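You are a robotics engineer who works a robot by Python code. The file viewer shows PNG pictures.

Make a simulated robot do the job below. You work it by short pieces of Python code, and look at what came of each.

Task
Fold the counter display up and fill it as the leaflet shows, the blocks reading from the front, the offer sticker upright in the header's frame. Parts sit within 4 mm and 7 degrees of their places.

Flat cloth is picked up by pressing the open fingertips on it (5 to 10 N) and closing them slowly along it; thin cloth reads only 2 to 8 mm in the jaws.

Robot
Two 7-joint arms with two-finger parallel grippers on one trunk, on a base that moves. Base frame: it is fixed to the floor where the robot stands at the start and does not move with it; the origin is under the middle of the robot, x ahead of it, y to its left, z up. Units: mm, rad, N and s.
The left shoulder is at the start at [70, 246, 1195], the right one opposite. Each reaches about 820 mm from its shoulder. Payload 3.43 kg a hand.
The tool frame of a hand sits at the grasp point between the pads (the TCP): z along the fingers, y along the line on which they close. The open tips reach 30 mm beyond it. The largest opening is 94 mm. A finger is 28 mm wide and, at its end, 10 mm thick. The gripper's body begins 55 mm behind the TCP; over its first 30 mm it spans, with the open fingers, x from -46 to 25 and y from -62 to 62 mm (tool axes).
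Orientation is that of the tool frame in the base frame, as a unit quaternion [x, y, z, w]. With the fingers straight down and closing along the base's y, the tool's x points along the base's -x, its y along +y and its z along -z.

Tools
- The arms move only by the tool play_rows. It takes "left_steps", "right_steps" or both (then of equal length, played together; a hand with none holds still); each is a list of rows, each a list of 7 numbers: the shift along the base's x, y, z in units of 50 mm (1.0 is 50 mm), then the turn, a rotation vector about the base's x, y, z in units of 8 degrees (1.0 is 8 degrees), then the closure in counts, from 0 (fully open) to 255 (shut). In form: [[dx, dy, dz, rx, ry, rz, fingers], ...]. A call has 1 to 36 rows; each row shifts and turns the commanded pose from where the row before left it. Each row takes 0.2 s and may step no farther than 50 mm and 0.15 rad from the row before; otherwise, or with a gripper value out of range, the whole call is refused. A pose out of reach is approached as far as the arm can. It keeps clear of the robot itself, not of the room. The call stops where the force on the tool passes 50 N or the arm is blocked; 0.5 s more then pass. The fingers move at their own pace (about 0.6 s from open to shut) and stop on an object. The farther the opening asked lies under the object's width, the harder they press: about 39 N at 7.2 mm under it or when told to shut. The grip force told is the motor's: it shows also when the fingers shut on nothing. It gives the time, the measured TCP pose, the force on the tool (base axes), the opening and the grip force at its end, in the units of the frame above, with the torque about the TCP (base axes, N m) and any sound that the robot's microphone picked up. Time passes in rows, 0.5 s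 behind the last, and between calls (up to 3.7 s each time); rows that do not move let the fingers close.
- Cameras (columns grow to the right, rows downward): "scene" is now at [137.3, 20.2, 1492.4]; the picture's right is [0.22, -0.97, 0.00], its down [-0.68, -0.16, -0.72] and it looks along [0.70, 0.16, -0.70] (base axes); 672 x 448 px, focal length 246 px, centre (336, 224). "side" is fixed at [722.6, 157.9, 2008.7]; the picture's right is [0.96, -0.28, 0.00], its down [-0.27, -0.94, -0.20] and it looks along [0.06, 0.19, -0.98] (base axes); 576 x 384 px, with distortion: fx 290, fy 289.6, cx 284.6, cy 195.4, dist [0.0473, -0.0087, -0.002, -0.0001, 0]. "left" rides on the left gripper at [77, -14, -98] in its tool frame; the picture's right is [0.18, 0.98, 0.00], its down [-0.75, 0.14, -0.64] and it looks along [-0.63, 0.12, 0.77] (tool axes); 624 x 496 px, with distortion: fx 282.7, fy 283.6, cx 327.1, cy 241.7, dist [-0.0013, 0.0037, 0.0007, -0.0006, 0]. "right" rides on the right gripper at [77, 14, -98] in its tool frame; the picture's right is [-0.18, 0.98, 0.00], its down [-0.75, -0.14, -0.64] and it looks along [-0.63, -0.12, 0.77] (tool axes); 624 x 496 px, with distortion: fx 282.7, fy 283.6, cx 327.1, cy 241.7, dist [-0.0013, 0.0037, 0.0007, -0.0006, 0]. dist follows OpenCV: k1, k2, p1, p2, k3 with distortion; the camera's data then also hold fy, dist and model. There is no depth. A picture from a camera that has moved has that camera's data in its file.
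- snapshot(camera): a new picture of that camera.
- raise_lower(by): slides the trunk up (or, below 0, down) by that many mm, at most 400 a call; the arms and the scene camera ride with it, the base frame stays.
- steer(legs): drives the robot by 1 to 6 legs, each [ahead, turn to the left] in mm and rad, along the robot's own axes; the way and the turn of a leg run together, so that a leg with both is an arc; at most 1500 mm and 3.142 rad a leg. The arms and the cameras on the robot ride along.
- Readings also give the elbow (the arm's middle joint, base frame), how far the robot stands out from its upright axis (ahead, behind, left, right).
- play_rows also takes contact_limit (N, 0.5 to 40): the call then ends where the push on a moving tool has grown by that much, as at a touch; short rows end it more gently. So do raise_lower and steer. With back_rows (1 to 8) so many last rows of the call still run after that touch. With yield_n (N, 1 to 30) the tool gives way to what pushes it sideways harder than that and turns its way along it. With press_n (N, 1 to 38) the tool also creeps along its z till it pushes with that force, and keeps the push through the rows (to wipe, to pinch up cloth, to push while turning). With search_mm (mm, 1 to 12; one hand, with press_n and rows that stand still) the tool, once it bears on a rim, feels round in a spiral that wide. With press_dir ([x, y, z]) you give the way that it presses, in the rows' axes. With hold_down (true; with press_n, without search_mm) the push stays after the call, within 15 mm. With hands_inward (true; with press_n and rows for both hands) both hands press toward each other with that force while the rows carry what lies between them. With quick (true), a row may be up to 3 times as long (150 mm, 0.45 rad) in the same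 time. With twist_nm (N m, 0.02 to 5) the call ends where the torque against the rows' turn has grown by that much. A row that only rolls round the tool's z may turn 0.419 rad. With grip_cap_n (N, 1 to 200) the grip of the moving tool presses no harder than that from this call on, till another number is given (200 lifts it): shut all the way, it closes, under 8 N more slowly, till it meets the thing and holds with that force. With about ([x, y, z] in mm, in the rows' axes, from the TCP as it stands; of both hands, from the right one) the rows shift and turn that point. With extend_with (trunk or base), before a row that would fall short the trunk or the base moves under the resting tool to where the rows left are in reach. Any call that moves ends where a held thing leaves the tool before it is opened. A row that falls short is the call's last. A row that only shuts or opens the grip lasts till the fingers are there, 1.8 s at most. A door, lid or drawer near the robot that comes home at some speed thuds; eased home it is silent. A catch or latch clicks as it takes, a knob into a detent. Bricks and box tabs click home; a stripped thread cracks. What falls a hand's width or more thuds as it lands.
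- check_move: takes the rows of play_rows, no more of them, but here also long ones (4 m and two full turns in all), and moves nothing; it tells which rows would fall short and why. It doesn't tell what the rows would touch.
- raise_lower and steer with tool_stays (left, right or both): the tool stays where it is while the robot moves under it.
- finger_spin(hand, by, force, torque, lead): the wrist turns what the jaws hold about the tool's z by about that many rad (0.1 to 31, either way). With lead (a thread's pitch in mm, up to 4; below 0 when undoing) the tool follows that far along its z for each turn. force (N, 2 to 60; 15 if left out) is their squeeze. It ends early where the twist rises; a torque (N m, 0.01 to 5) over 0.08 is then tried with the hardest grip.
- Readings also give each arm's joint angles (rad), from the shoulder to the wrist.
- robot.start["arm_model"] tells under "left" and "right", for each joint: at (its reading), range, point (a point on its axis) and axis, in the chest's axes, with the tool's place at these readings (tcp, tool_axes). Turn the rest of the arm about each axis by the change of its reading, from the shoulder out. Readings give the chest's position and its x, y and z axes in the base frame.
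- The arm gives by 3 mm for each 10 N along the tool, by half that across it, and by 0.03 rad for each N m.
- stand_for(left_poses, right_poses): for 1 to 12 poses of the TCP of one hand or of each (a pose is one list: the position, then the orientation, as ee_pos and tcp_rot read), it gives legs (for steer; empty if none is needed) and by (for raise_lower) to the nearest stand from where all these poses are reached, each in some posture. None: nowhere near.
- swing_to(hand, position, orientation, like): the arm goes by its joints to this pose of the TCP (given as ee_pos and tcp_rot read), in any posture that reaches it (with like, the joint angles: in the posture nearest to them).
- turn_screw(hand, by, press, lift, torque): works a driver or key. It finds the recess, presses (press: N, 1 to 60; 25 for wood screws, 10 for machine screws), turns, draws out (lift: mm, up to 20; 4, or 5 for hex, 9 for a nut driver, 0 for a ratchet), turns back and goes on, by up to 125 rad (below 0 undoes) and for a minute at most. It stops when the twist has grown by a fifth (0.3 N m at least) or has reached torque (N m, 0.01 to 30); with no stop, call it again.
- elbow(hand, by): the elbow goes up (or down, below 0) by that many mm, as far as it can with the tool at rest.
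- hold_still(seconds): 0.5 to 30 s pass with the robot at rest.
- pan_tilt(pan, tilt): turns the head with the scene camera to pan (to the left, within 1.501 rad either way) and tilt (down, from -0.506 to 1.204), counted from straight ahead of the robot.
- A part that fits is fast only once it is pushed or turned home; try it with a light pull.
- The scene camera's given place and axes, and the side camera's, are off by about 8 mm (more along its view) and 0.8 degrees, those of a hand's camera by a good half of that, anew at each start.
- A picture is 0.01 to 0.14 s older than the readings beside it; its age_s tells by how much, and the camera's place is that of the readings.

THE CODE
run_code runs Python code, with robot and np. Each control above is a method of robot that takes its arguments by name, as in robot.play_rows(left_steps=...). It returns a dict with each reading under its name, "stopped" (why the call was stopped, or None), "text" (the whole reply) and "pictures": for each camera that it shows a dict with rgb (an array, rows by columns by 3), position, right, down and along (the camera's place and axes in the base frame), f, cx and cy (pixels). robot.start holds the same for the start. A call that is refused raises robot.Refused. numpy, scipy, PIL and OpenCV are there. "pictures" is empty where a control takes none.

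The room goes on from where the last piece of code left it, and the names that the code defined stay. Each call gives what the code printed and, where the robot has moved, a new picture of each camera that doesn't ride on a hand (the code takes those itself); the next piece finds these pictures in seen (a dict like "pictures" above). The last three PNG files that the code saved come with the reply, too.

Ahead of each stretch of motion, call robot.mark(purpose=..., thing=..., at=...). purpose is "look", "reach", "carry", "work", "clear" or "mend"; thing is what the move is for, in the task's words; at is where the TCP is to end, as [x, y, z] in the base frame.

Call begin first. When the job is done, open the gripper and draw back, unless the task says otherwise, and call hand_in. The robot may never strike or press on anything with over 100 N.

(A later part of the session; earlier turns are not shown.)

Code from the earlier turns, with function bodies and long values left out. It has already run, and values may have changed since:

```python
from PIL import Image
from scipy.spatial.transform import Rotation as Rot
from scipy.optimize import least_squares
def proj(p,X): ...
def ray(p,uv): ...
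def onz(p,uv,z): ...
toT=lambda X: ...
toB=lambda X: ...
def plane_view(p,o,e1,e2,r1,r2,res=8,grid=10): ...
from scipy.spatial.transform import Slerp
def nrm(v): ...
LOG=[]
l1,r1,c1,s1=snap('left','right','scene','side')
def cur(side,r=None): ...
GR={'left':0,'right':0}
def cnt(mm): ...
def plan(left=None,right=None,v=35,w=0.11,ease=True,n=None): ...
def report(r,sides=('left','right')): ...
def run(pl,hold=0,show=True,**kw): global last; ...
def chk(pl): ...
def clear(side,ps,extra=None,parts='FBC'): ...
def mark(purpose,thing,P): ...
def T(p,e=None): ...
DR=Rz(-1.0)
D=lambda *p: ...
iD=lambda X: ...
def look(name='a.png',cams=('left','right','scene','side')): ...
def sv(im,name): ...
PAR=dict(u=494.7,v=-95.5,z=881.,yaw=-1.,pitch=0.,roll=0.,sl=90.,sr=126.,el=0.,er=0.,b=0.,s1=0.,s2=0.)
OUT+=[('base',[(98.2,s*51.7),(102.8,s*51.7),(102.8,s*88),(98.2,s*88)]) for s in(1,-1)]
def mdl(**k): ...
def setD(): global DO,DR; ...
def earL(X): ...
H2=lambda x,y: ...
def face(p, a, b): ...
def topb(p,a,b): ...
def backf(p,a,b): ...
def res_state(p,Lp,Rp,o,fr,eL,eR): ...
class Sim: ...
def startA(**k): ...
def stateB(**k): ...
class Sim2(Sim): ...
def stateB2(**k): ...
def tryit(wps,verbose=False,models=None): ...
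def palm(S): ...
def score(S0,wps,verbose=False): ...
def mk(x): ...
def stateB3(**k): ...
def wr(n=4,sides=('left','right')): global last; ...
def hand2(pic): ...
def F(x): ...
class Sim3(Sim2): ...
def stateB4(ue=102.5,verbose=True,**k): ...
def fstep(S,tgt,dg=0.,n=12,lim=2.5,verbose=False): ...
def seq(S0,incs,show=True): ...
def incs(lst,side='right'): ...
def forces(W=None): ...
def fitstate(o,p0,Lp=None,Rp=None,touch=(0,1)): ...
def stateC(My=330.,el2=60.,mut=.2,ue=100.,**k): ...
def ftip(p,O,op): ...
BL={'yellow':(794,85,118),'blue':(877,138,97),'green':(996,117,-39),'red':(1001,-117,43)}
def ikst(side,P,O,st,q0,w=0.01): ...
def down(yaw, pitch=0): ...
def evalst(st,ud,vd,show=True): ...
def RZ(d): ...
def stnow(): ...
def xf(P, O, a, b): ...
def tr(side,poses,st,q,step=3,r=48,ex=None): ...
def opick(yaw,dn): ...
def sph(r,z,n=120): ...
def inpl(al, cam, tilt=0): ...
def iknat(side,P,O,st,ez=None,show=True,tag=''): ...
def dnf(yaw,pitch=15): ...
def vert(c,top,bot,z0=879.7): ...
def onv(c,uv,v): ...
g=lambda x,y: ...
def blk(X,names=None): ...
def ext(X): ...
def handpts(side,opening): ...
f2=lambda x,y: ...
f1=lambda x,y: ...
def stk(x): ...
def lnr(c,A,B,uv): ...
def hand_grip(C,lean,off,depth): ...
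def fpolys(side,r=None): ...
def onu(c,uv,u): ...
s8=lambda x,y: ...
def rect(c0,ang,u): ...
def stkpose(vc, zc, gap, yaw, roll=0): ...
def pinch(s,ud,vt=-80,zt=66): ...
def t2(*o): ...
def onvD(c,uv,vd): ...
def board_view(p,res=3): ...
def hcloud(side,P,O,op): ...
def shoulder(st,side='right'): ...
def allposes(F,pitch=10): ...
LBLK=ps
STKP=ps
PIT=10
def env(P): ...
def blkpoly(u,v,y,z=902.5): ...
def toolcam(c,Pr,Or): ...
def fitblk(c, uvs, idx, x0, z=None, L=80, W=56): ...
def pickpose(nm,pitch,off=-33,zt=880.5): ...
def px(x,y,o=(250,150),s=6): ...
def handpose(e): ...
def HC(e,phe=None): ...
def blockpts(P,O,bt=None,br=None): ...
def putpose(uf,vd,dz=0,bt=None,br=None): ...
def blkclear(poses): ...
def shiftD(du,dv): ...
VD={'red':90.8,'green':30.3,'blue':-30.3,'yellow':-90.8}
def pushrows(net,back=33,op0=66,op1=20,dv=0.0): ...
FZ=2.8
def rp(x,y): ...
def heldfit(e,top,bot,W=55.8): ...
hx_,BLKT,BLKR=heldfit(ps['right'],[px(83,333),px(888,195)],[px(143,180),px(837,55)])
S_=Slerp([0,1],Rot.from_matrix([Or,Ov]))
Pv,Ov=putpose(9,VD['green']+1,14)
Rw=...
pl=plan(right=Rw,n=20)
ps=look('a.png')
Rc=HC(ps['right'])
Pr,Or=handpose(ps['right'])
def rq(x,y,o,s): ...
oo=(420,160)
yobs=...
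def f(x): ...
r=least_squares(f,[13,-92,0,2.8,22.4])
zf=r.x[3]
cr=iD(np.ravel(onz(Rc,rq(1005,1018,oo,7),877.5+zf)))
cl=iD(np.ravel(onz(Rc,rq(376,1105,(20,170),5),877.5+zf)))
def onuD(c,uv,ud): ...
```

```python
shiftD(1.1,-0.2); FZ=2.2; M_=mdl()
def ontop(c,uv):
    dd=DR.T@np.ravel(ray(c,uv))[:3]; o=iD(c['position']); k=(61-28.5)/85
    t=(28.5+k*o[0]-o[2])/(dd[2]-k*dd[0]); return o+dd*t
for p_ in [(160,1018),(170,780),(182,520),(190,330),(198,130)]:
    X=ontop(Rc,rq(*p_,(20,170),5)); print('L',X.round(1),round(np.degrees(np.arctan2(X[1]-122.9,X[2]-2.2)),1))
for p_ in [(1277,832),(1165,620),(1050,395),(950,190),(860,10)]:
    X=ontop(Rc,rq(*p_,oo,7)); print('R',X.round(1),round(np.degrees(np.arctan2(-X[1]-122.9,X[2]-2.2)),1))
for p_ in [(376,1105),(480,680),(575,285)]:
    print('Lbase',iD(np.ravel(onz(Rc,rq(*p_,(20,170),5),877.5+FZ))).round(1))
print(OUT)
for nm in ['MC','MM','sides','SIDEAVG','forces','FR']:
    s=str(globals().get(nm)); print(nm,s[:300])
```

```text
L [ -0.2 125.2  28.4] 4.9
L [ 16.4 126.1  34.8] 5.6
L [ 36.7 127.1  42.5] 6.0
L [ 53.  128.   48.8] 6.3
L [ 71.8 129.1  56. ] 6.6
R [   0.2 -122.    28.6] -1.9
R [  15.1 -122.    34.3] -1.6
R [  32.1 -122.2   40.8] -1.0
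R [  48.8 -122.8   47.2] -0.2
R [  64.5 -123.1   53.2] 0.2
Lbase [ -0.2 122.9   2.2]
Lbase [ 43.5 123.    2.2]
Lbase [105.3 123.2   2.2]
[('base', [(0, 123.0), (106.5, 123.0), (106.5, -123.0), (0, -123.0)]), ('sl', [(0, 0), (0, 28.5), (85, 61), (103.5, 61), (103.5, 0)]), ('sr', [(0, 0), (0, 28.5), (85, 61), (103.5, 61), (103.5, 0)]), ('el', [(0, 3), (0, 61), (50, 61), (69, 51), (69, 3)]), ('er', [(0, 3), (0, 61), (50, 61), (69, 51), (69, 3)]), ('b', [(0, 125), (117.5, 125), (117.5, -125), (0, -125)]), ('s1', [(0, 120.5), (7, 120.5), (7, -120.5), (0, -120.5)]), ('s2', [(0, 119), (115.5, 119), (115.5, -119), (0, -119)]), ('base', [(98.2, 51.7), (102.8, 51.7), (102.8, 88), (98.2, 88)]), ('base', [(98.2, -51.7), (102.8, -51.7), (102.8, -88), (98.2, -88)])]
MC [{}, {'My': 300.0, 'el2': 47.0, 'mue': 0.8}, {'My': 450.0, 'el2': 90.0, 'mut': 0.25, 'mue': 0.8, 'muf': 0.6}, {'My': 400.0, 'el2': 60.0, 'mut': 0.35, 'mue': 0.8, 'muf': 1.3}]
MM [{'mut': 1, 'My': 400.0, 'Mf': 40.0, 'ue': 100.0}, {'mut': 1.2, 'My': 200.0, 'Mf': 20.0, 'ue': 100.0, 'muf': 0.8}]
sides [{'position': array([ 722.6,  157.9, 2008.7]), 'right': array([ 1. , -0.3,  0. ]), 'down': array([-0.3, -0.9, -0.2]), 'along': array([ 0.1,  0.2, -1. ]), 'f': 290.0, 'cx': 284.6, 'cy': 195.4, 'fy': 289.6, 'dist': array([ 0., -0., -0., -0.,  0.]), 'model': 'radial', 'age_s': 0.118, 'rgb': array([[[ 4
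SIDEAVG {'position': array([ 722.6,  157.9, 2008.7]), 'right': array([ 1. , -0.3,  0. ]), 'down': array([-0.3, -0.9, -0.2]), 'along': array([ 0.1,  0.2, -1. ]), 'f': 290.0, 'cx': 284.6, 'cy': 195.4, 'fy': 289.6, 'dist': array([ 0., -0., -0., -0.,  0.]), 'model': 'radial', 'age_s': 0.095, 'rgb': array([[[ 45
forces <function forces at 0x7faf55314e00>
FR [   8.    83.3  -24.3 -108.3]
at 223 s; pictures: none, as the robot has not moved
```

```python
VD={'red':90.5,'green':30.2,'blue':-30.2,'yellow':-90.5}
Pt,Ot=putpose(12.8,VD['green'],0.4)
Pr,Or=cur('right'); print(iD(Pr+Or@BLKT), np.degrees(Rot.from_matrix(Ot@Or.T).as_rotvec()))
pl=plan(right=[(Pr+(Pt-Pr)*np.array([0.9,0.9,0.5]),Ot,255),(Pt,Ot,255)],n=5)
mark('carry','green block',Pt)
run(pl,hold=2)
ps=look('a.png')
Rc=HC(ps['right']); Pr,Or=handpose(ps['right'])
sv(plane_view(Rc,D(0,0,FZ),-DR[:,1],DR[:,0],(-150,150),(-30,130),res=5,grid=10),'c.png')
print('foot',iD(Pr+Or@BLKT),'cam',iD(Rc['position']))
tprev=None
for i,e in enumerate(LOG):
    s=e.get('state')
    if s and e.get('name')=='right' and 95<s['time_s']<140:
        print(i,s['time_s'],'R',toT(np.array(s['right_ee_pos'])).round(0),toT(np.array(s['right_wrist_force'])).round(1),s['right_opening'],'L',toT(np.array(s['left_ee_pos'])).round(0),toT(np.array(s['left_wrist_force'])).round(1),s['left_opening'])
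```

```text
[ 7.8 30.7 16.8] [ 0.4 -0.2 -0. ]
t 224.8 stopped: None
  left TCP [ 623.3  222.1 1162.4] tip [ 629.4  207.3 1137. ] z [0.203, -0.492, -0.847] x [0.318, -0.785, 0.532] F [-0.7  0.5  0.6] M [0.02, 0.0, 0.03] open 35.4 gf 0.1 q [1.87, 0.99, 1.73, 2.37, 1.66, 1.39, -0.54]
  right TCP [ 820.2 -111.6  913.5] tip [ 820.2 -111.5  883.5] z [0.0, 0.002, -1.0] x [-1.0, -0.023, -0.0] F [-0.7  0.2  0.6] M [-0.04, -0.08, 0.02] open 55.3 gf 38.1 q [2.36, 1.4, 0.43, 2.22, -1.28, -1.43, 1.54]
  >> left_mean force: [-0.16, 0.04, -0.25]
  >> right_mean force: [0.04, 0.23, 0.37]
  >> right joints allow a turn about the tool's z of: [1.571, -4.538]
foot [12.5 30.7  1.8] cam [-45.3  41.8 126.1]
86 95.3 R [ 581. -188.  988.] [-1.3  0.9  3. ] 76.5 L [498. -91. 881.] [ 0.6 -1.  -0.6] 6.5
90 98.0 R [ 590. -190.  974.] [0.2 0.8 0.3] 44.7 L [497. -91. 881.] [-1.   1.  -1.6] 6.5
94 100.9 R [ 592. -186.  964.] [0.  0.1 0.7] 32.3 L [497. -91. 881.] [-1.2 -0.5 -1.4] 6.5
98 102.9 R [ 594. -191.  957.] [-2.5  9.3 14.5] 28.9 L [498. -91. 883.] [ 3.4 -5.  -2.8] 6.5
102 104.2 R [ 596. -193.  958.] [-2.2  1.9  7.8] 26.3 L [499. -91. 880.] [ 1.4 -1.8 -5.3] 6.5
106 105.5 R [ 599. -194.  958.] [0.7 0.3 4.1] 21.9 L [498. -92. 882.] [ 0.3 -0.6 -4.2] 6.5
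110 107.3 R [ 601. -193.  957.] [ 2.8 -0.3 -0.1] 21.4 L [497. -92. 881.] [-2.  -0.4 -1.1] 6.5
114 107.3 R [ 601. -193.  957.] [ 2.8 -0.3 -0.1] 21.4 L [497. -92. 881.] [-2.  -0.4 -1.1] 6.5
118 113.8 R [ 593. -170.  947.] [-0.2 -0.1  5.3] 81.8 L [ 501. -161.  881.] [1.3 0.7 0.2] 6.5
122 116.2 R [ 599. -168.  953.] [ 1.8 -0.1 10.5] 69.2 L [ 510. -161.  879.] [-0.9 -0.1  0.5] 6.5
126 117.2 R [ 599. -168.  953.] [ 1.5 -0.5 10.9] 69.0 L [ 510. -161.  879.] [-1.2 -0.6 -0.5] 6.5
130 119.1 R [ 589. -168.  947.] [ 8.9 -5.2 22. ] 82.3 L [ 510. -161.  880.] [-2.9  1.7  0.1] 6.5
134 122.4 R [ 601. -167.  953.] [-11.1  -2.8  19.8] 57.2 L [ 510. -160.  879.] [ 2.8  2.5 -1. ] 6.5
138 123.4 R [ 602. -167.  954.] [-10.5  -2.6  19.5] 58.2 L [ 510. -160.  879.] [1.9 1.7 0.3] 6.5
142 124.5 R [ 604. -165.  953.] [-16.9  -0.8  13.1] 54.3 L [ 510. -160.  880.] [ 3.5  2.9 -0.2] 6.5
146 125.8 R [ 605. -167.  947.] [-12.9   1.1   4.9] 62.2 L [ 512. -160.  881.] [2.7 1.1 0. ] 6.6
150 128.0 R [ 600. -251.  974.] [-0.5  0.9 -0.6] 78.4 L [ 512. -161.  881.] [-2.7  0.7  2.8] 6.6
154 129.2 R [ 599. -237.  976.] [-0.  -3.1  0.2] 78.4 L [ 512. -161.  881.] [-3.3  0.6  3.3] 6.6
158 131.9 R [ 661. -377. 1053.] [-1.3  0.7  0.5] 33.8 L [ 450. -122.  908.] [ 0.2  0.  -0.1] 26.0
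162 138.5 R [ 847.  119. 1053.] [-0.7  1.1  1.2] 33.8 L [ 473.  273. 1096.] [ 0.1  0.2 -0.3] 26.0
166 138.5 R [ 847.  119. 1053.] [-0.7  1.1  1.2] 33.8 L [ 473.  273. 1096.] [ 0.1  0.2 -0.3] 26.0
at 225 s; pictures: scene, side, c.png
```

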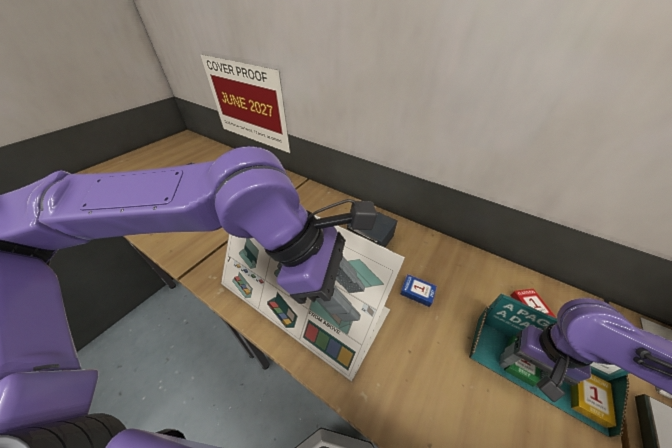

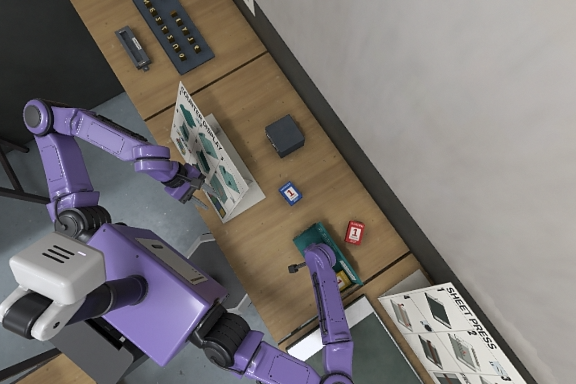

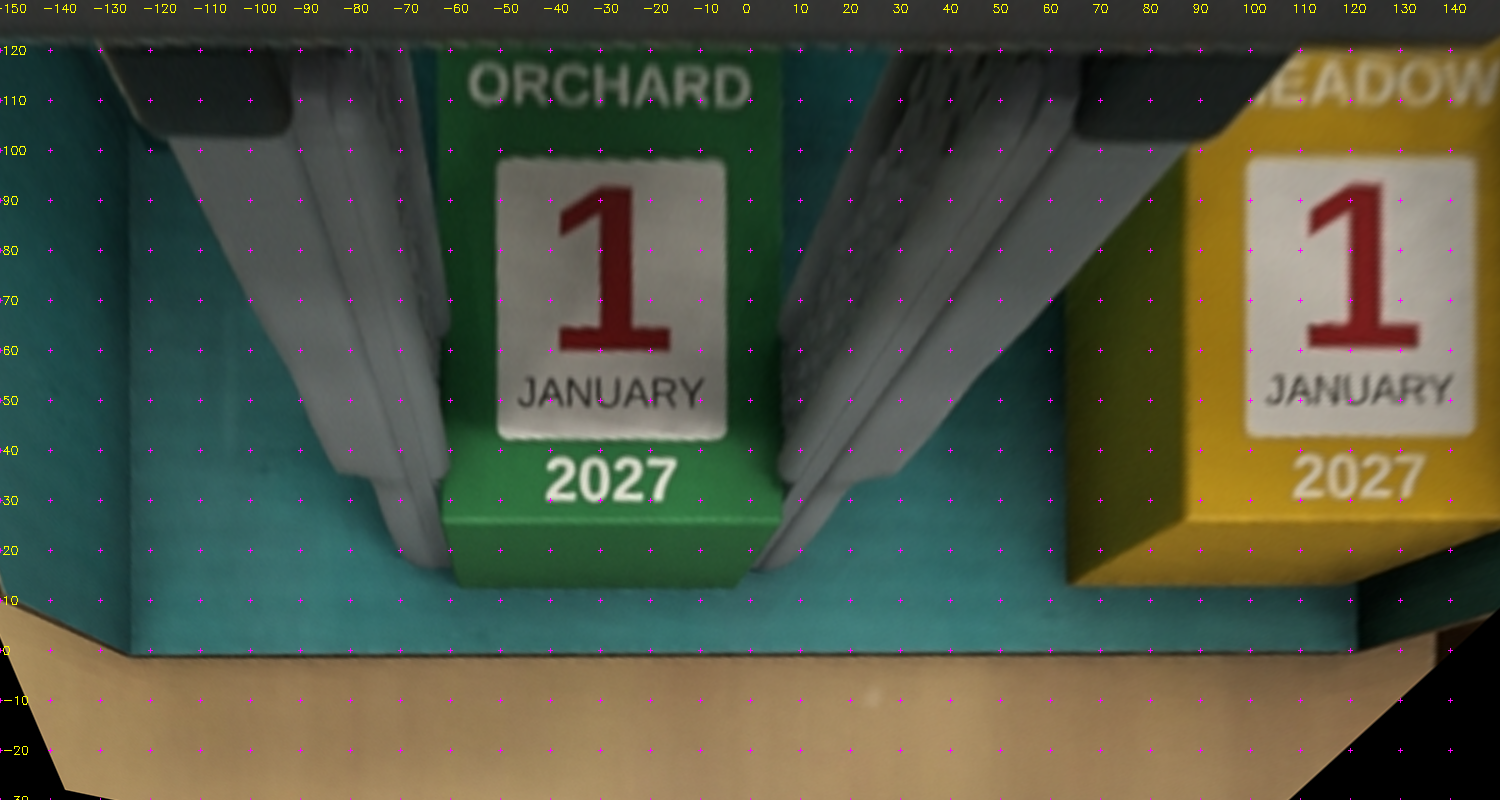

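```python
PARn=dict(PAR)
def lean_view(e,par,name):
    PAR.update(par); setD(); c=T(e)
    # rectify on the sloping top-edge surface of the wall, and on the floor
    k=(61-28.5)/85; e2=DR@np.array([1,0,k])
    a=plane_view(c,D(0,0,28.5),-DR[:,1],e2,(-150,-100),(-15,115),res=7,grid=10)
    b=plane_view(c,D(0,0,0),-DR[:,1],DR[:,0],(-150,-100),(-15,115),res=7,grid=10)
    PAR.update(PARn); setD(); return np.hstack([a,b])
a=lean_view(LBLK['left'],dict(u=498.3,v=-97.2,yaw=-2.0,z=880.5),'a')
b=lean_view(STKP['left'],dict(u=784.3,v=-143.3,yaw=-0.1,z=880.5),'b')
sv(np.hstack([a,b]),'a.png')
idx=[i for i,e in enumerate(LOG) if e.get('name')=='left' and e.get('state') and 125<e['state']['time_s']<160]
print([(i,LOG[i]['state']['time_s']) for i in idx])
Image.fromarray(np.hstack([LOG[i]['rgb'][::-1,::-1] for i in idx[1:4]])).save('b.png')
```

```text
[(145, 125.8), (149, 128.0), (153, 129.2), (157, 131.9), (161, 138.5), (165, 138.5), (173, 140.3), (177, 143.3), (181, 145.9), (185, 147.8), (189, 153.3), (196, 155.0), (203, 155.0), (207, 156.9), (211, 157.4)]
at 225 s; pictures: a.png, b.png
```

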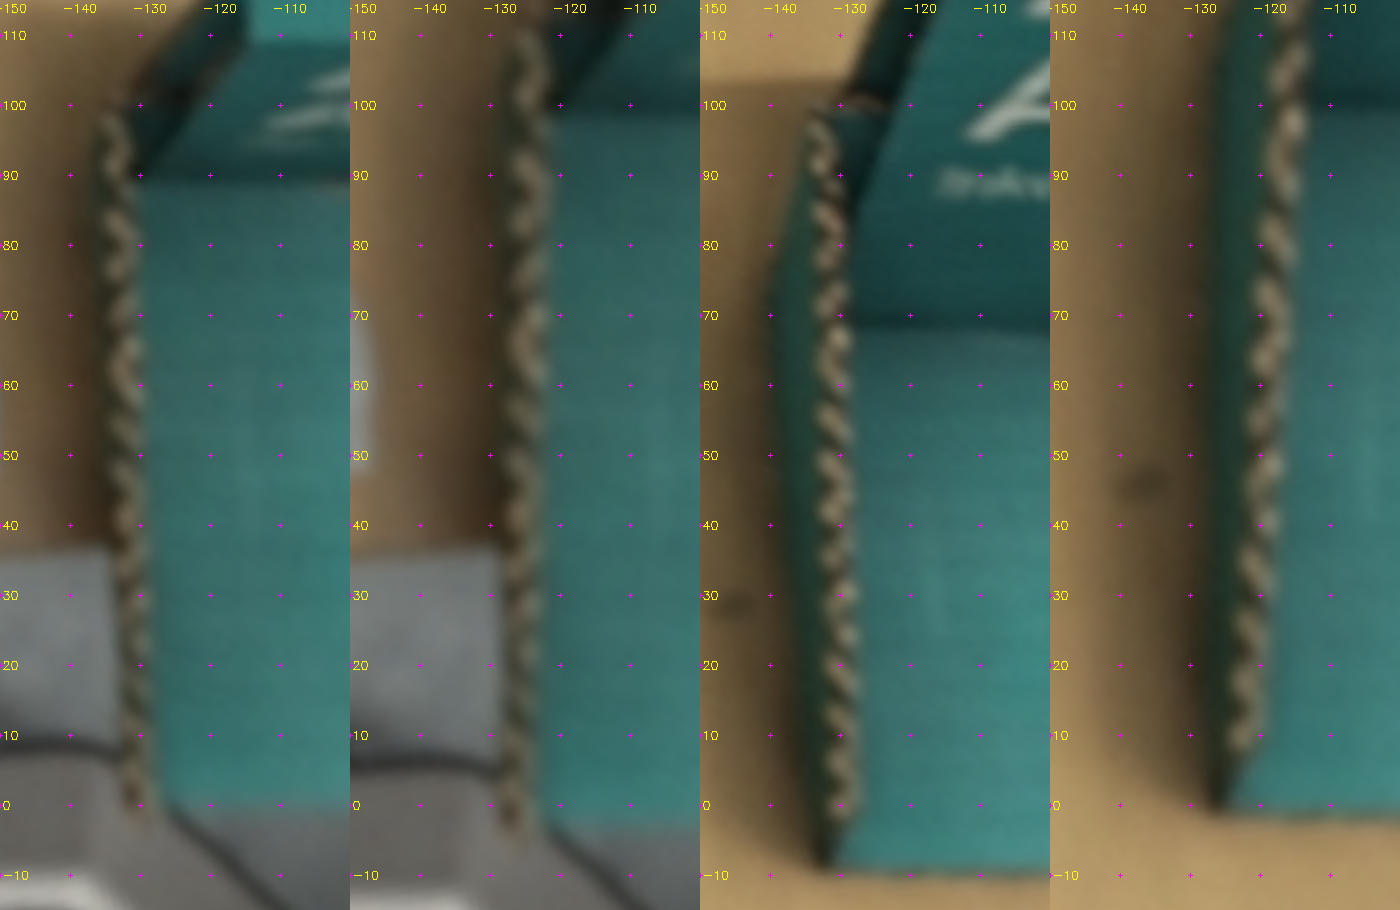

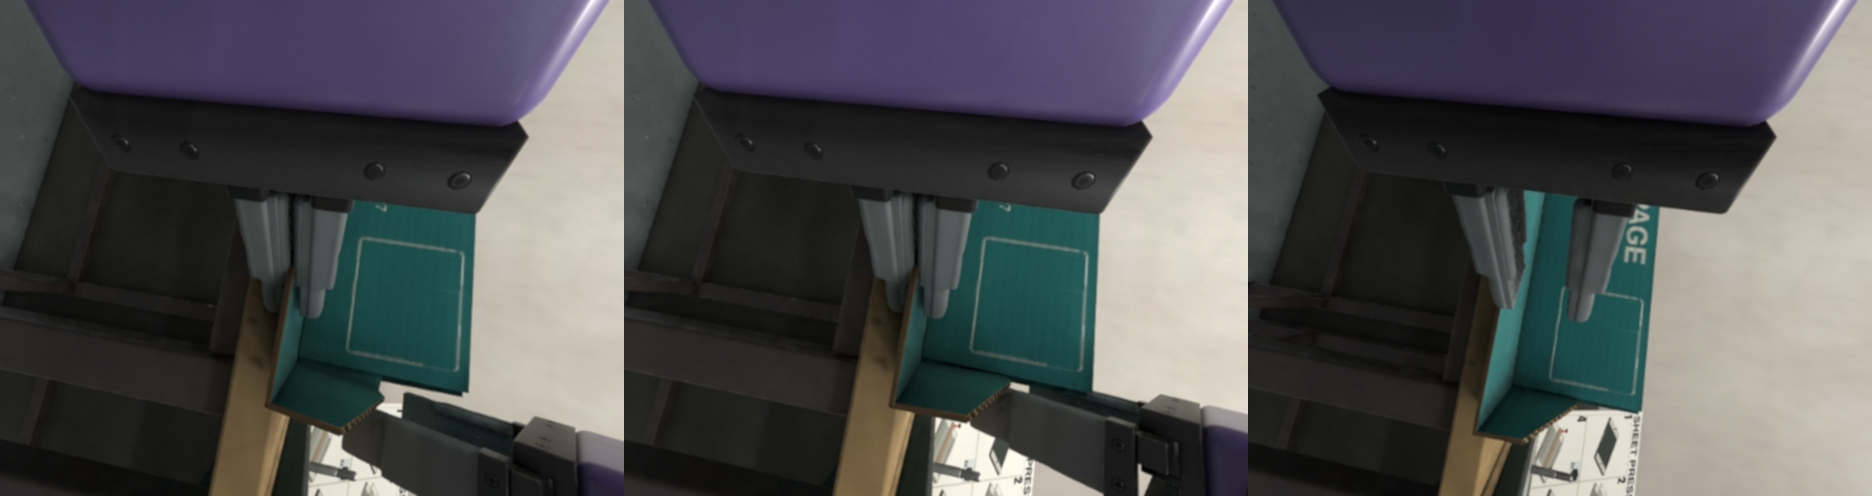

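```python
shiftD(-0.6,1.3); PAR['yaw']+=0.15; PAR['sl']=85.0; PAR['sr']=91.5; setD(); M_=mdl()
c_=D(53.2,29.0,0); BL['green']=(c_[0],c_[1],PAR['yaw']); c_=D(53.6,-92.6,0); BL['yellow']=(c_[0],c_[1],PAR['yaw'])
Pr,Or=cur('right')
Ow=DR@Rot.from_euler('x',2.0,degrees=True).as_matrix()@down(0,0)
print('hand up-axis in D',(DR.T@-Ow[:,2]).round(3))
def wallp(zt,ud=42): return D(ud,124.15,1)+(-Ow[:,2])*(zt-1+30)
Rw=[(Pr+np.array([0,0,30]),Or,cnt(66)),(Pr+DR@np.array([5,40,58]),Or,cnt(50)),(wallp(58)+DR[:,1]*2,Ow,cnt(32)),(wallp(30)+DR[:,1]*1.5,Ow,cnt(30)),(wallp(10),Ow,cnt(28))]
GR['right']=cnt(66)
pl=plan(right=Rw,n=14); GR['right']=255.0
for w in pl['right']: print(iD(w[0]+w[1][:,2]*30).round(1),round(94*(1-w[2]/255)))
chk(pl); clear('right',pl['right'][1:],ext)
```

```text
hand up-axis in D [-0. -0.  1.]
[28.5 29.2  6. ] 66
[28.5 29.2 12.7] 66
[28.5 29.2 25.5] 66
[28.6 30.2 40.3] 64
[29.8 39.7 51.6] 59
[31.3 52.3 59.4] 55
[33.2 66.5 63.8] 51
[35.3 81.4 63.7] 46
[37.6 96.4 63. ] 43
[ 40.  111.4  61.5] 39
[ 42.  124.3  56.4] 32
[ 42.  124.6  41.4] 31
[ 42.  124.6  26.4] 30
[ 42.  124.2  15.2] 29
[ 42.  123.8  10. ] 28
14 rows: every row is in reach
right clearance {('F', 'table'): (7.7, 13), ('F', 'blocks'): (3.7, 1), ('F', 'display'): (8.1, 13), ('B', 'display'): (10.3, 11), ('B', 'blocks'): (59.5, 13)}
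at 225 s; pictures: scene, side
```

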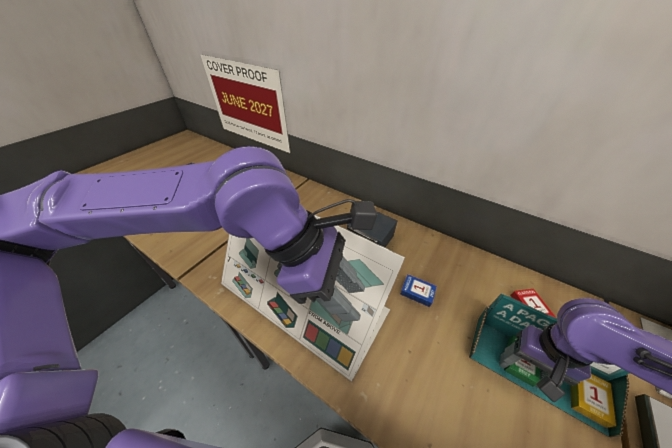

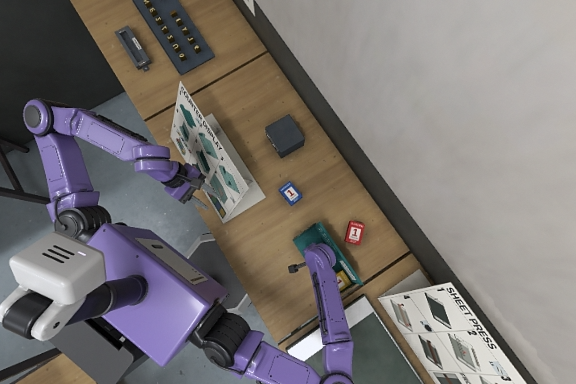

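```python
Rw[2]=(wallp(62)+DR[:,1]*2,Ow,cnt(32)); Rw[1]=(Pr+DR@np.array([5,40,60]),Or,cnt(54))
mark('clear','green block',Pr+np.array([0,0,30]))
last=robot.play_rows(right_steps=[[0,0,0,0,0,0,cnt(66)]]); GR['right']=cnt(66); report(last,('right',))
pl=plan(right=Rw,n=14)
mark('reach','left side wall of the display',wallp(10))
run(pl)
ps=look('a.png'); WL0=ps
Rc=HC(ps['right']); Pr,Or=handpose(ps['right'])
Image.fromarray(ps['right']['rgb'][::-1,::-1]).resize((1248,992),Image.BICUBIC).save('b.png')
sv(plane_view(Rc,D(0,0,FZ),-DR[:,1],DR[:,0],(-170,80),(-30,130),res=5,grid=10),'c.png')
print('tip',iD(Pr+Or[:,2]*30),'cam',iD(Rc['position']),(DR.T@-Or[:,2]).round(3))
```

```text
t 225.4 stopped: None
  right TCP [ 820.3 -111.6  913.3] tip [ 820.4 -111.5  883.3] z [0.002, 0.002, -1.0] x [-1.0, -0.023, -0.002] F [-0.8  0.4  0.2] M [-0.04, -0.02, -0.02] open 66.4 gf 0.1 q [2.36, 1.4, 0.43, 2.22, -1.28, -1.42, 1.54]
  >> left_mean force: [-0.32, 0.34, -0.24]
  >> right_mean force: [-0.08, -0.04, 0.08]
  >> right joints allow a turn about the tool's z of: [1.571, -4.538]
t 228.6 stopped: None
  left TCP [ 623.3  221.8 1162.4] tip [ 629.4  207.1 1137. ] z [0.201, -0.491, -0.848] x [0.319, -0.785, 0.531] F [-0.6  0.2 -0.8] M [0.01, -0.01, 0.0] open 35.4 gf 0.1 q [1.87, 0.98, 1.74, 2.36, 1.67, 1.4, -0.55]
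  right TCP [829.9 -20.4 918.4] tip [829.9 -19.3 888.4] z [0.001, 0.038, -0.999] x [-1.0, -0.03, -0.002] F [ 0.  -0.9  0.1] M [0.0, 0.0, 0.01] open 27.7 gf 0.0 q [2.17, 0.98, 0.62, 2.11, -1.17, -1.17, 1.62]
  >> right joints allow a turn about the tool's z of: [3.142, -4.712]
tip [ 41.  121.1  10.9] cam [-32.4 127.6 131.3] [-0. -0.  1.]
at 229 s; pictures: scene, side, b.png, c.png
```

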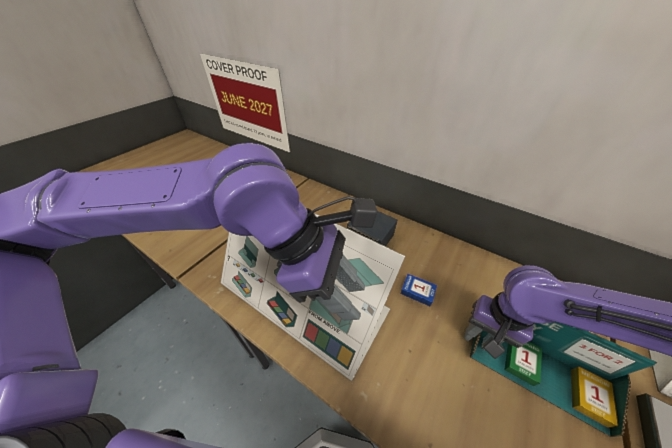

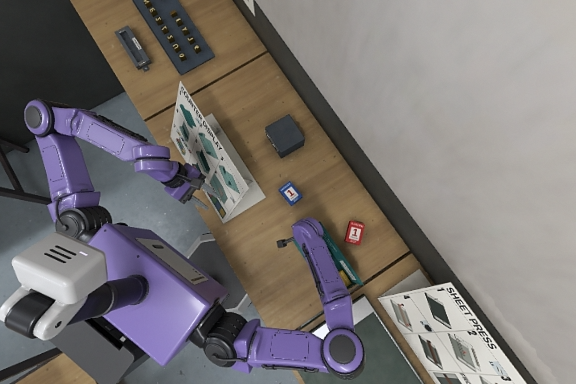

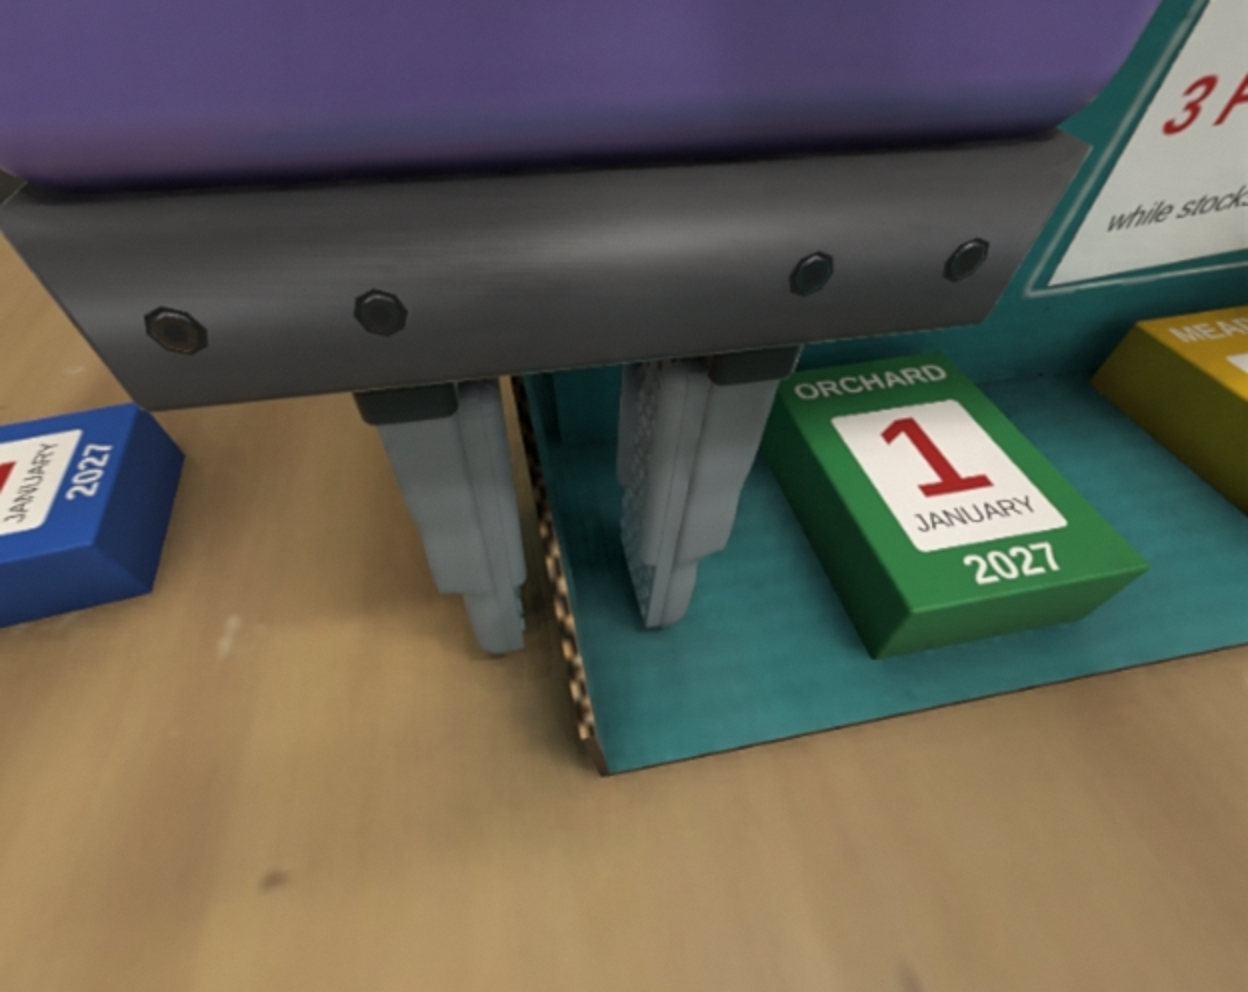

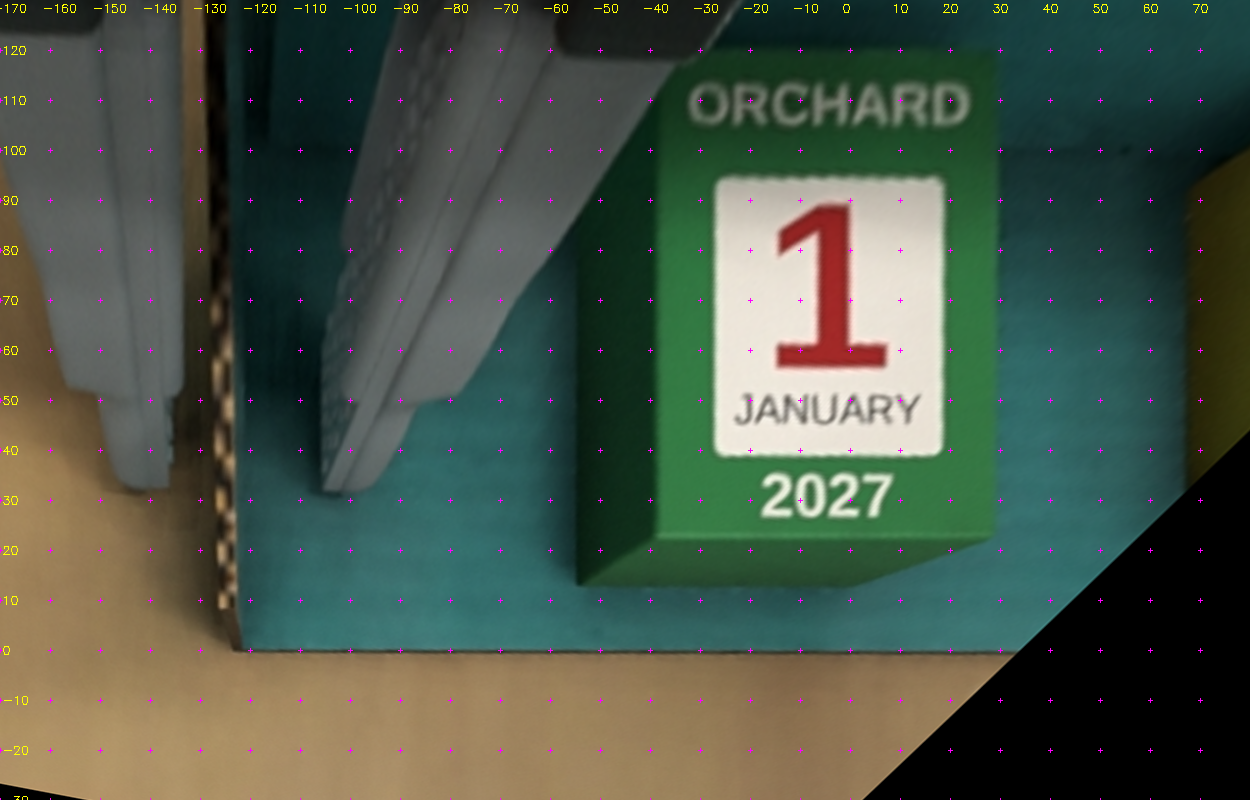

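```python
d=toB(DR[:,1]*1.1)/50
mark('work','left side wall of the display',Pr+DR[:,1]*1.1)
last=robot.play_rows(right_steps=[[d[0],d[1],d[2],0,0,0,cnt(18)],[0,0,0,0,0,0,255],[0,0,0,0,0,0,255]],grip_cap_n=20); GR['right']=255.0; report(last,('right',))
ps=look('a.png'); WL1=ps
Rc=HC(ps['right']); Pr,Or=handpose(ps['right'])
sv(plane_view(Rc,D(0,0,FZ),-DR[:,1],DR[:,0],(-170,80),(-30,130),res=5,grid=10),'c.png')
print('tip',iD(Pr+Or[:,2]*30),'cam',iD(Rc['position']),np.round(DR.T@-Or[:,2]*57.3,1))
```

```text
t 230.1 stopped: None
  right TCP [830.4 -17.  917.6] tip [830.4 -15.9 887.6] z [0.002, 0.036, -0.999] x [-1.0, -0.03, -0.003] F [ 0.3 -1.4 -0.3] M [-0.06, 0.01, -0.03] open 6.3 gf 22.1 q [2.17, 0.96, 0.62, 2.11, -1.17, -1.17, 1.63]
  >> left_mean force: [0.61, -0.14, 0.09]
  >> right_mean force: [0.64, -0.47, 0.07]
  >> right joints allow a turn about the tool's z of: [3.142, -4.712]
tip [ 41.6 124.4  10.1] cam [-32.  131.2 130.3] [-0.2 -2.1 57.3]
at 230 s; pictures: scene, side, c.png
```

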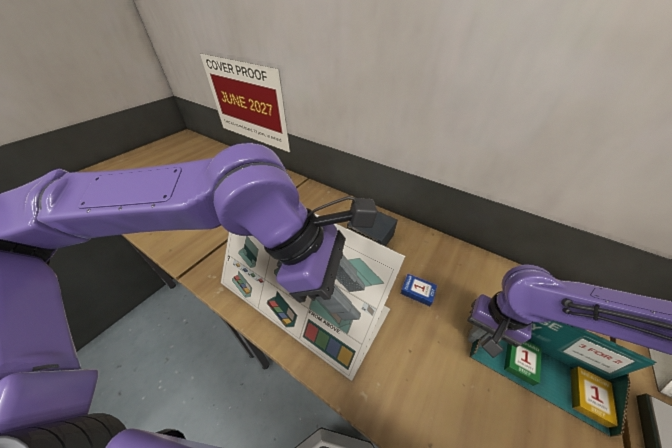

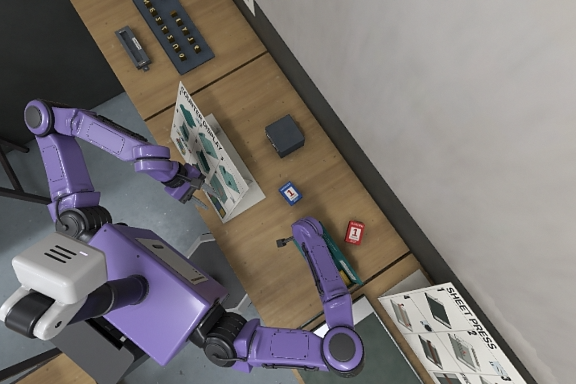

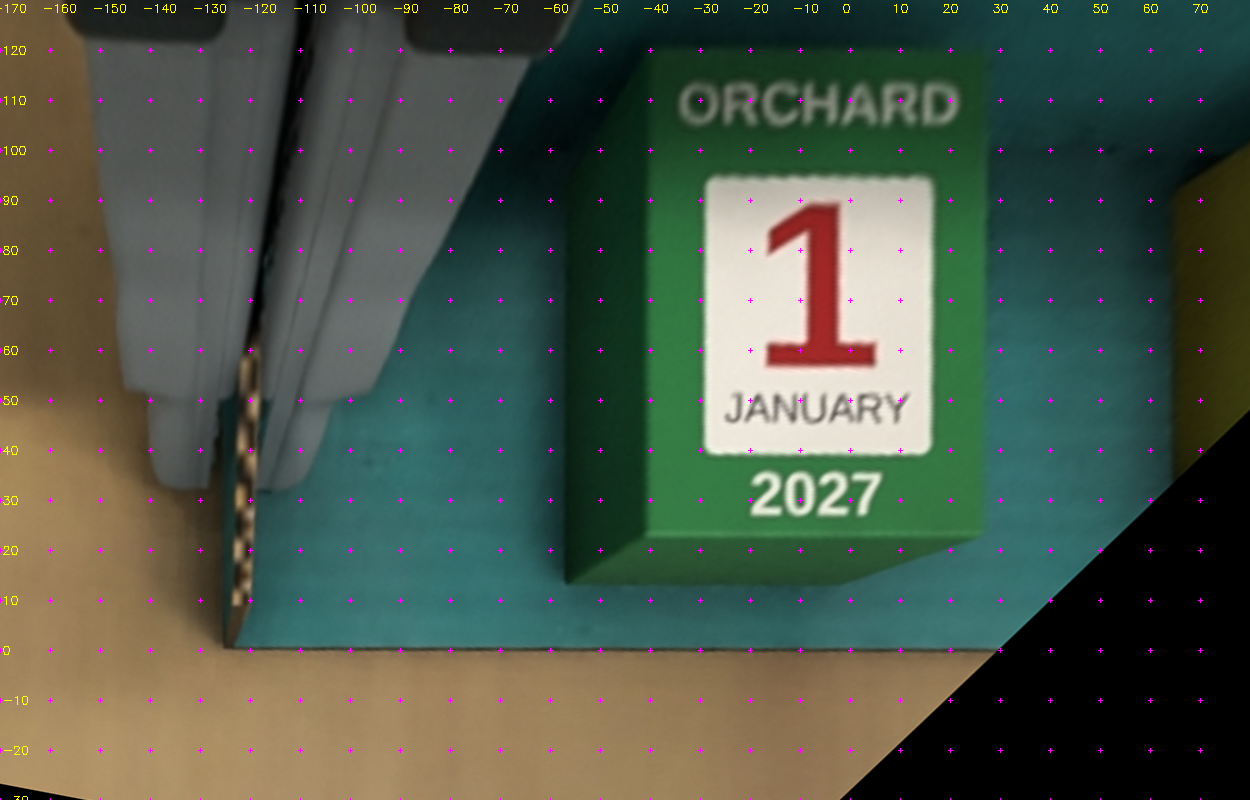

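```python
mark('clear','left side wall of the display',Pr+np.array([0,0,55]))
last=robot.play_rows(right_steps=[[0,0,0,0,0,0,cnt(30)]],grip_cap_n=200); GR['right']=cnt(30); report(last,('right',))
ps=look('a.png'); WL2=ps
Rc=HC(ps['right']); Pr,Or=handpose(ps['right'])
sv(plane_view(Rc,D(0,0,FZ),-DR[:,1],DR[:,0],(-170,-70),(-10,130),res=8,grid=10),'c.png')
sv(plane_view(Rc,np.array([0,0,899.]),np.array([0,-1.,0]),np.array([1.,0,0]),(-180,-60),(820,930),res=7,grid=10),'b.png')
print('tip',iD(Pr+Or[:,2]*30),'cam',iD(Rc['position']),np.round(DR.T@-Or[:,2]*57.3,1))
```

```text
t 230.7 stopped: None
  right TCP [831.5 -17.2 919.4] tip [831.5 -16.2 889.4] z [0.0, 0.034, -0.999] x [-0.999, -0.033, -0.001] F [ 0.4 -0.2 -0.2] M [0.01, -0.01, 0.0] open 29.7 gf 0.1 q [2.17, 0.96, 0.62, 2.11, -1.16, -1.17, 1.63]
  >> left_mean force: [0.18, -0.09, -0.25]
  >> right_mean force: [0.29, 0.15, -0.15]
  >> right joints allow a turn about the tool's z of: [3.142, -4.712]
tip [ 42.7 124.1  11.9] cam [-30.6 130.9 132.3] [-0.1 -2.  57.3]
at 231 s; pictures: scene, side, c.png, b.png
```

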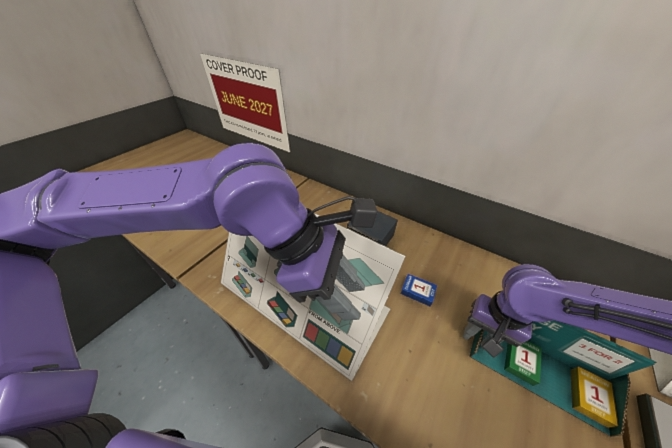

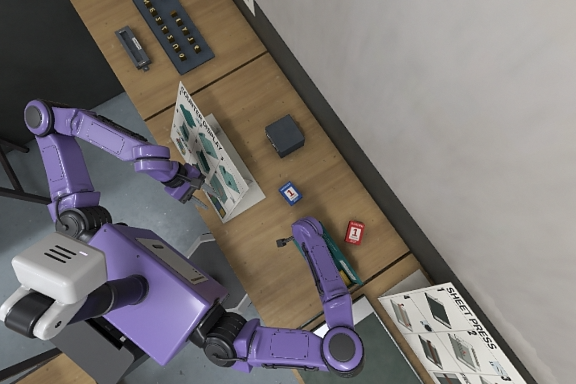

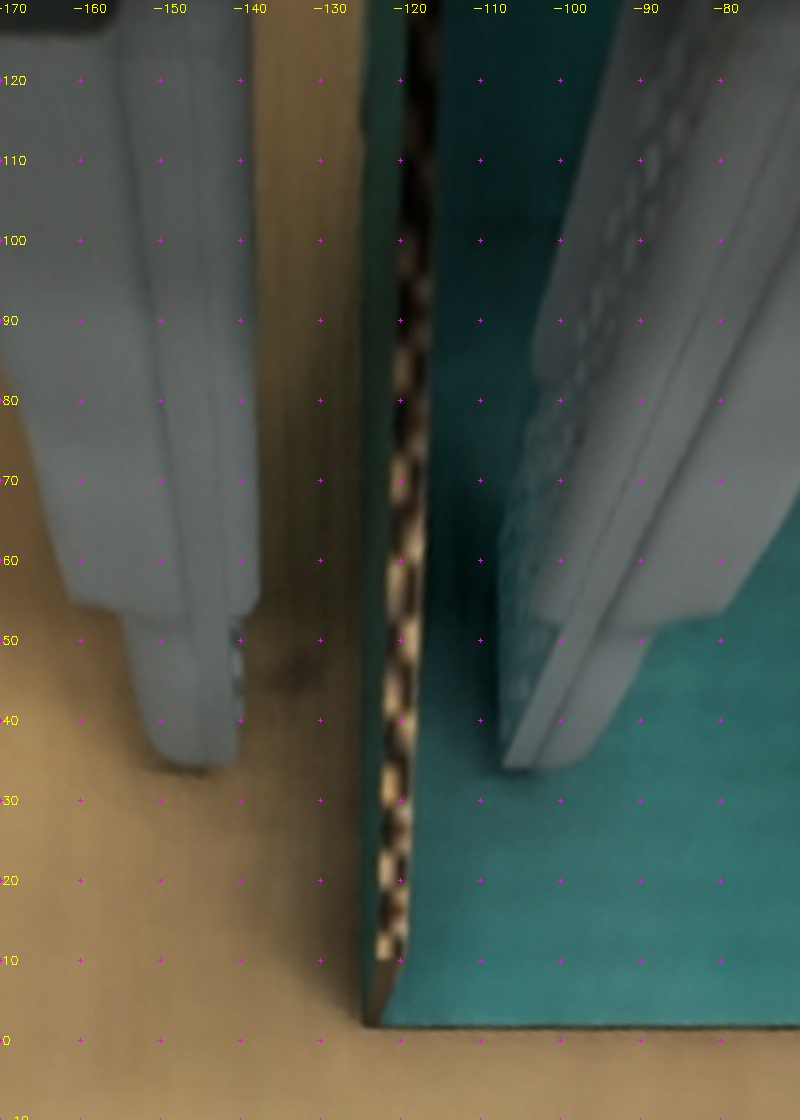

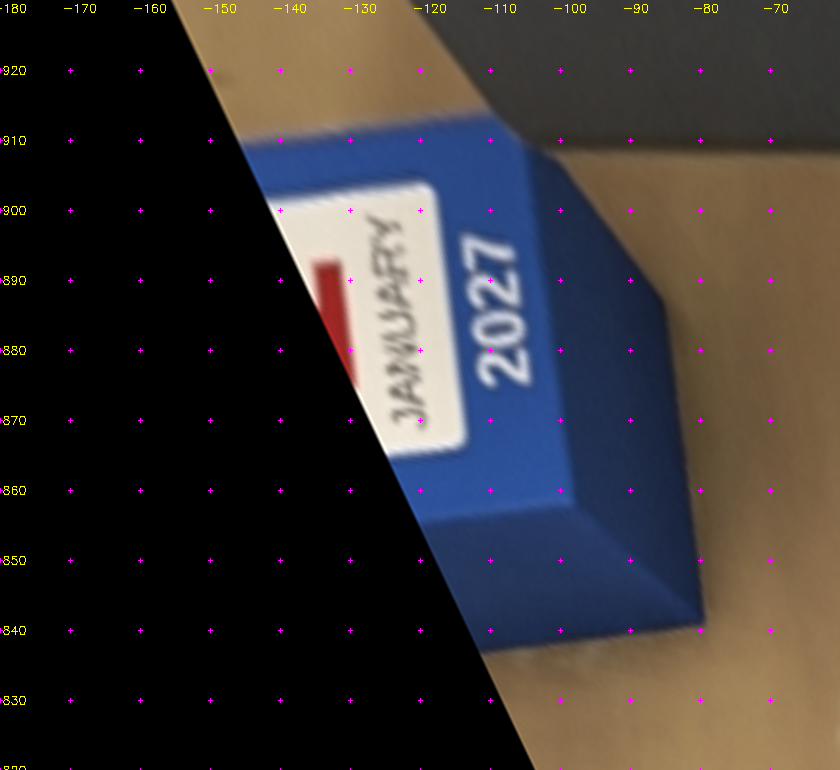

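```python
PAR['sl']=91.0; setD(); M_=mdl()
BL['blue']=(877.8,139,97.1)
Pp,Op=pickpose('blue',PIT,-33,881.5)
Pr,Or=cur('right')
S_=Slerp([0,1],Rot.from_matrix([Or,Op]))
Rw=[(Pr+np.array([-6,0,52]),Or,cnt(30)),(np.array([828,36,982.]),S_(0.35).as_matrix(),cnt(50)),(np.array([864,98,972.]),S_(0.88).as_matrix(),cnt(76)),(Pp+np.array([0,0,34]),Op,cnt(78)),(Pp,Op,cnt(74))]
pl=plan(right=Rw,w=0.125)
for w in pl['right']: print(w[0].round(0),round(np.degrees(np.arctan2(-w[1][1,0],-w[1][0,0]))),round(94*(1-w[2]/255)),round(float(min(ext(hcloud('right',w[0],w[1],94*(1-w[2]/255)))['display']))))
chk(pl); clear('right',pl['right'][1:],ext)
q=tr('right',pl['right'],stnow(),np.array(last['right_joint angles']),r=45,step=6)
```

```text
[832. -17. 919.] 2 30 10
[830. -17. 935.] 2 30 11
[826. -17. 963.] 2 30 13
[826.  -9. 977.] 7 36 19
[826.   3. 979.] 14 40 19
[827.  14. 981.] 21 43 20
[827.  25. 982.] 28 46 25
[828.  35. 982.] 35 50 30
[830.  45. 982.] 42 53 34
[833.  54. 981.] 48 57 39
[837.  63. 981.] 55 61 46
[842.  71. 979.] 62 64 51
[848.  79. 978.] 69 68 60
[854.  87. 976.] 76 71 71
[861.  95. 973.] 83 75 84
[870. 103. 968.] 90 77 91
[881. 111. 951.] 97 78 78
[881. 111. 925.] 97 75 60
[881. 111. 913.] 97 74 52
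18 rows: every row is in reach
right clearance {('F', 'table'): (2.4, 17), ('F', 'blocks'): (8.0, 17), ('F', 'display'): (12.3, 0), ('B', 'display'): (11.5, 0), ('C', 'display'): (52.4, 17), ('B', 'blocks'): (52.1, 17)}
   0 [2.17, 0.97, 0.62, 2.11, -1.16, -1.17, 1.62] e0 m0.41 d362 elbow [ 737. -298. 1278.] wrist [ 831.  -24. 1109.]
   6 [2.2, 0.85, 0.78, 2.06, -0.9, -1.38, 1.27] e0 m0.46 d375 elbow [ 744. -267. 1304.] wrist [ 833.   29. 1171.]
   12 [2.02, 0.63, 0.96, 1.83, -0.84, -1.54, 0.65] e0 m0.69 d430 elbow [ 773. -201. 1289.] wrist [ 852.  102. 1166.]
   18 [1.78, 0.48, 1.03, 1.57, -0.97, -1.54, 0.16] e0 m0.88 d484 elbow [ 790. -150. 1238.] wrist [ 877.  144. 1100.]
   links {'board': (77, 14)} max dq 0.13
at 231 s; pictures: scene, side
```

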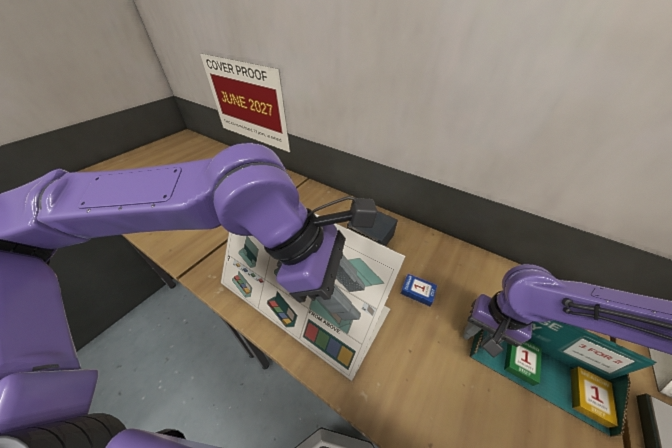

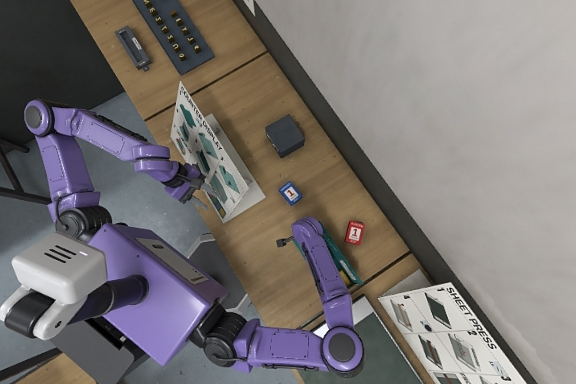

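```python
pl=plan(right=Rw,n=19)
mark('reach','blue block',Pp)
run(pl)
ps=look('a.png')
Rc=HC(ps['right']); Pr,Or=handpose(ps['right'])
Image.fromarray(ps['right']['rgb'][::-1,::-1]).resize((1248,992),Image.BICUBIC).save('b.png')
def handview(e,z,name):
    Rc=HC(e); Pr,Or=handpose(e); fwd=-nrm(Or[:,0]*[1,1,0]); lft=np.cross([0,0,1],fwd); tp_=Pr+Or[:,2]*30
    sv(plane_view(Rc,np.array([tp_[0],tp_[1],z]),-lft,fwd,(-60,60),(-30,80),res=7,grid=10),name)
handview(ps['right'],899.3,'c.png')
```

```text
t 235.4 stopped: None
  left TCP [ 623.1  222.1 1162.3] tip [ 629.2  207.3 1136.9] z [0.203, -0.492, -0.847] x [0.318, -0.785, 0.532] F [ 0.1 -1.   0.7] M [0.01, -0.03, -0.01] open 35.4 gf 0.0 q [1.87, 0.99, 1.73, 2.37, 1.66, 1.39, -0.54]
  right TCP [879.  112.3 911.9] tip [879.6 107.1 882.4] z [0.021, -0.174, -0.985] x [0.122, -0.977, 0.175] F [ 0.6 -0.3  1.2] M [0.02, -0.01, 0.01] open 74.2 gf 0.0 q [1.75, 0.48, 1.05, 1.57, -0.99, -1.55, 0.17]
  >> right joints allow a turn about the tool's z of: [3.665, -3.316]
at 235 s; pictures: scene, side, b.png, c.png
```

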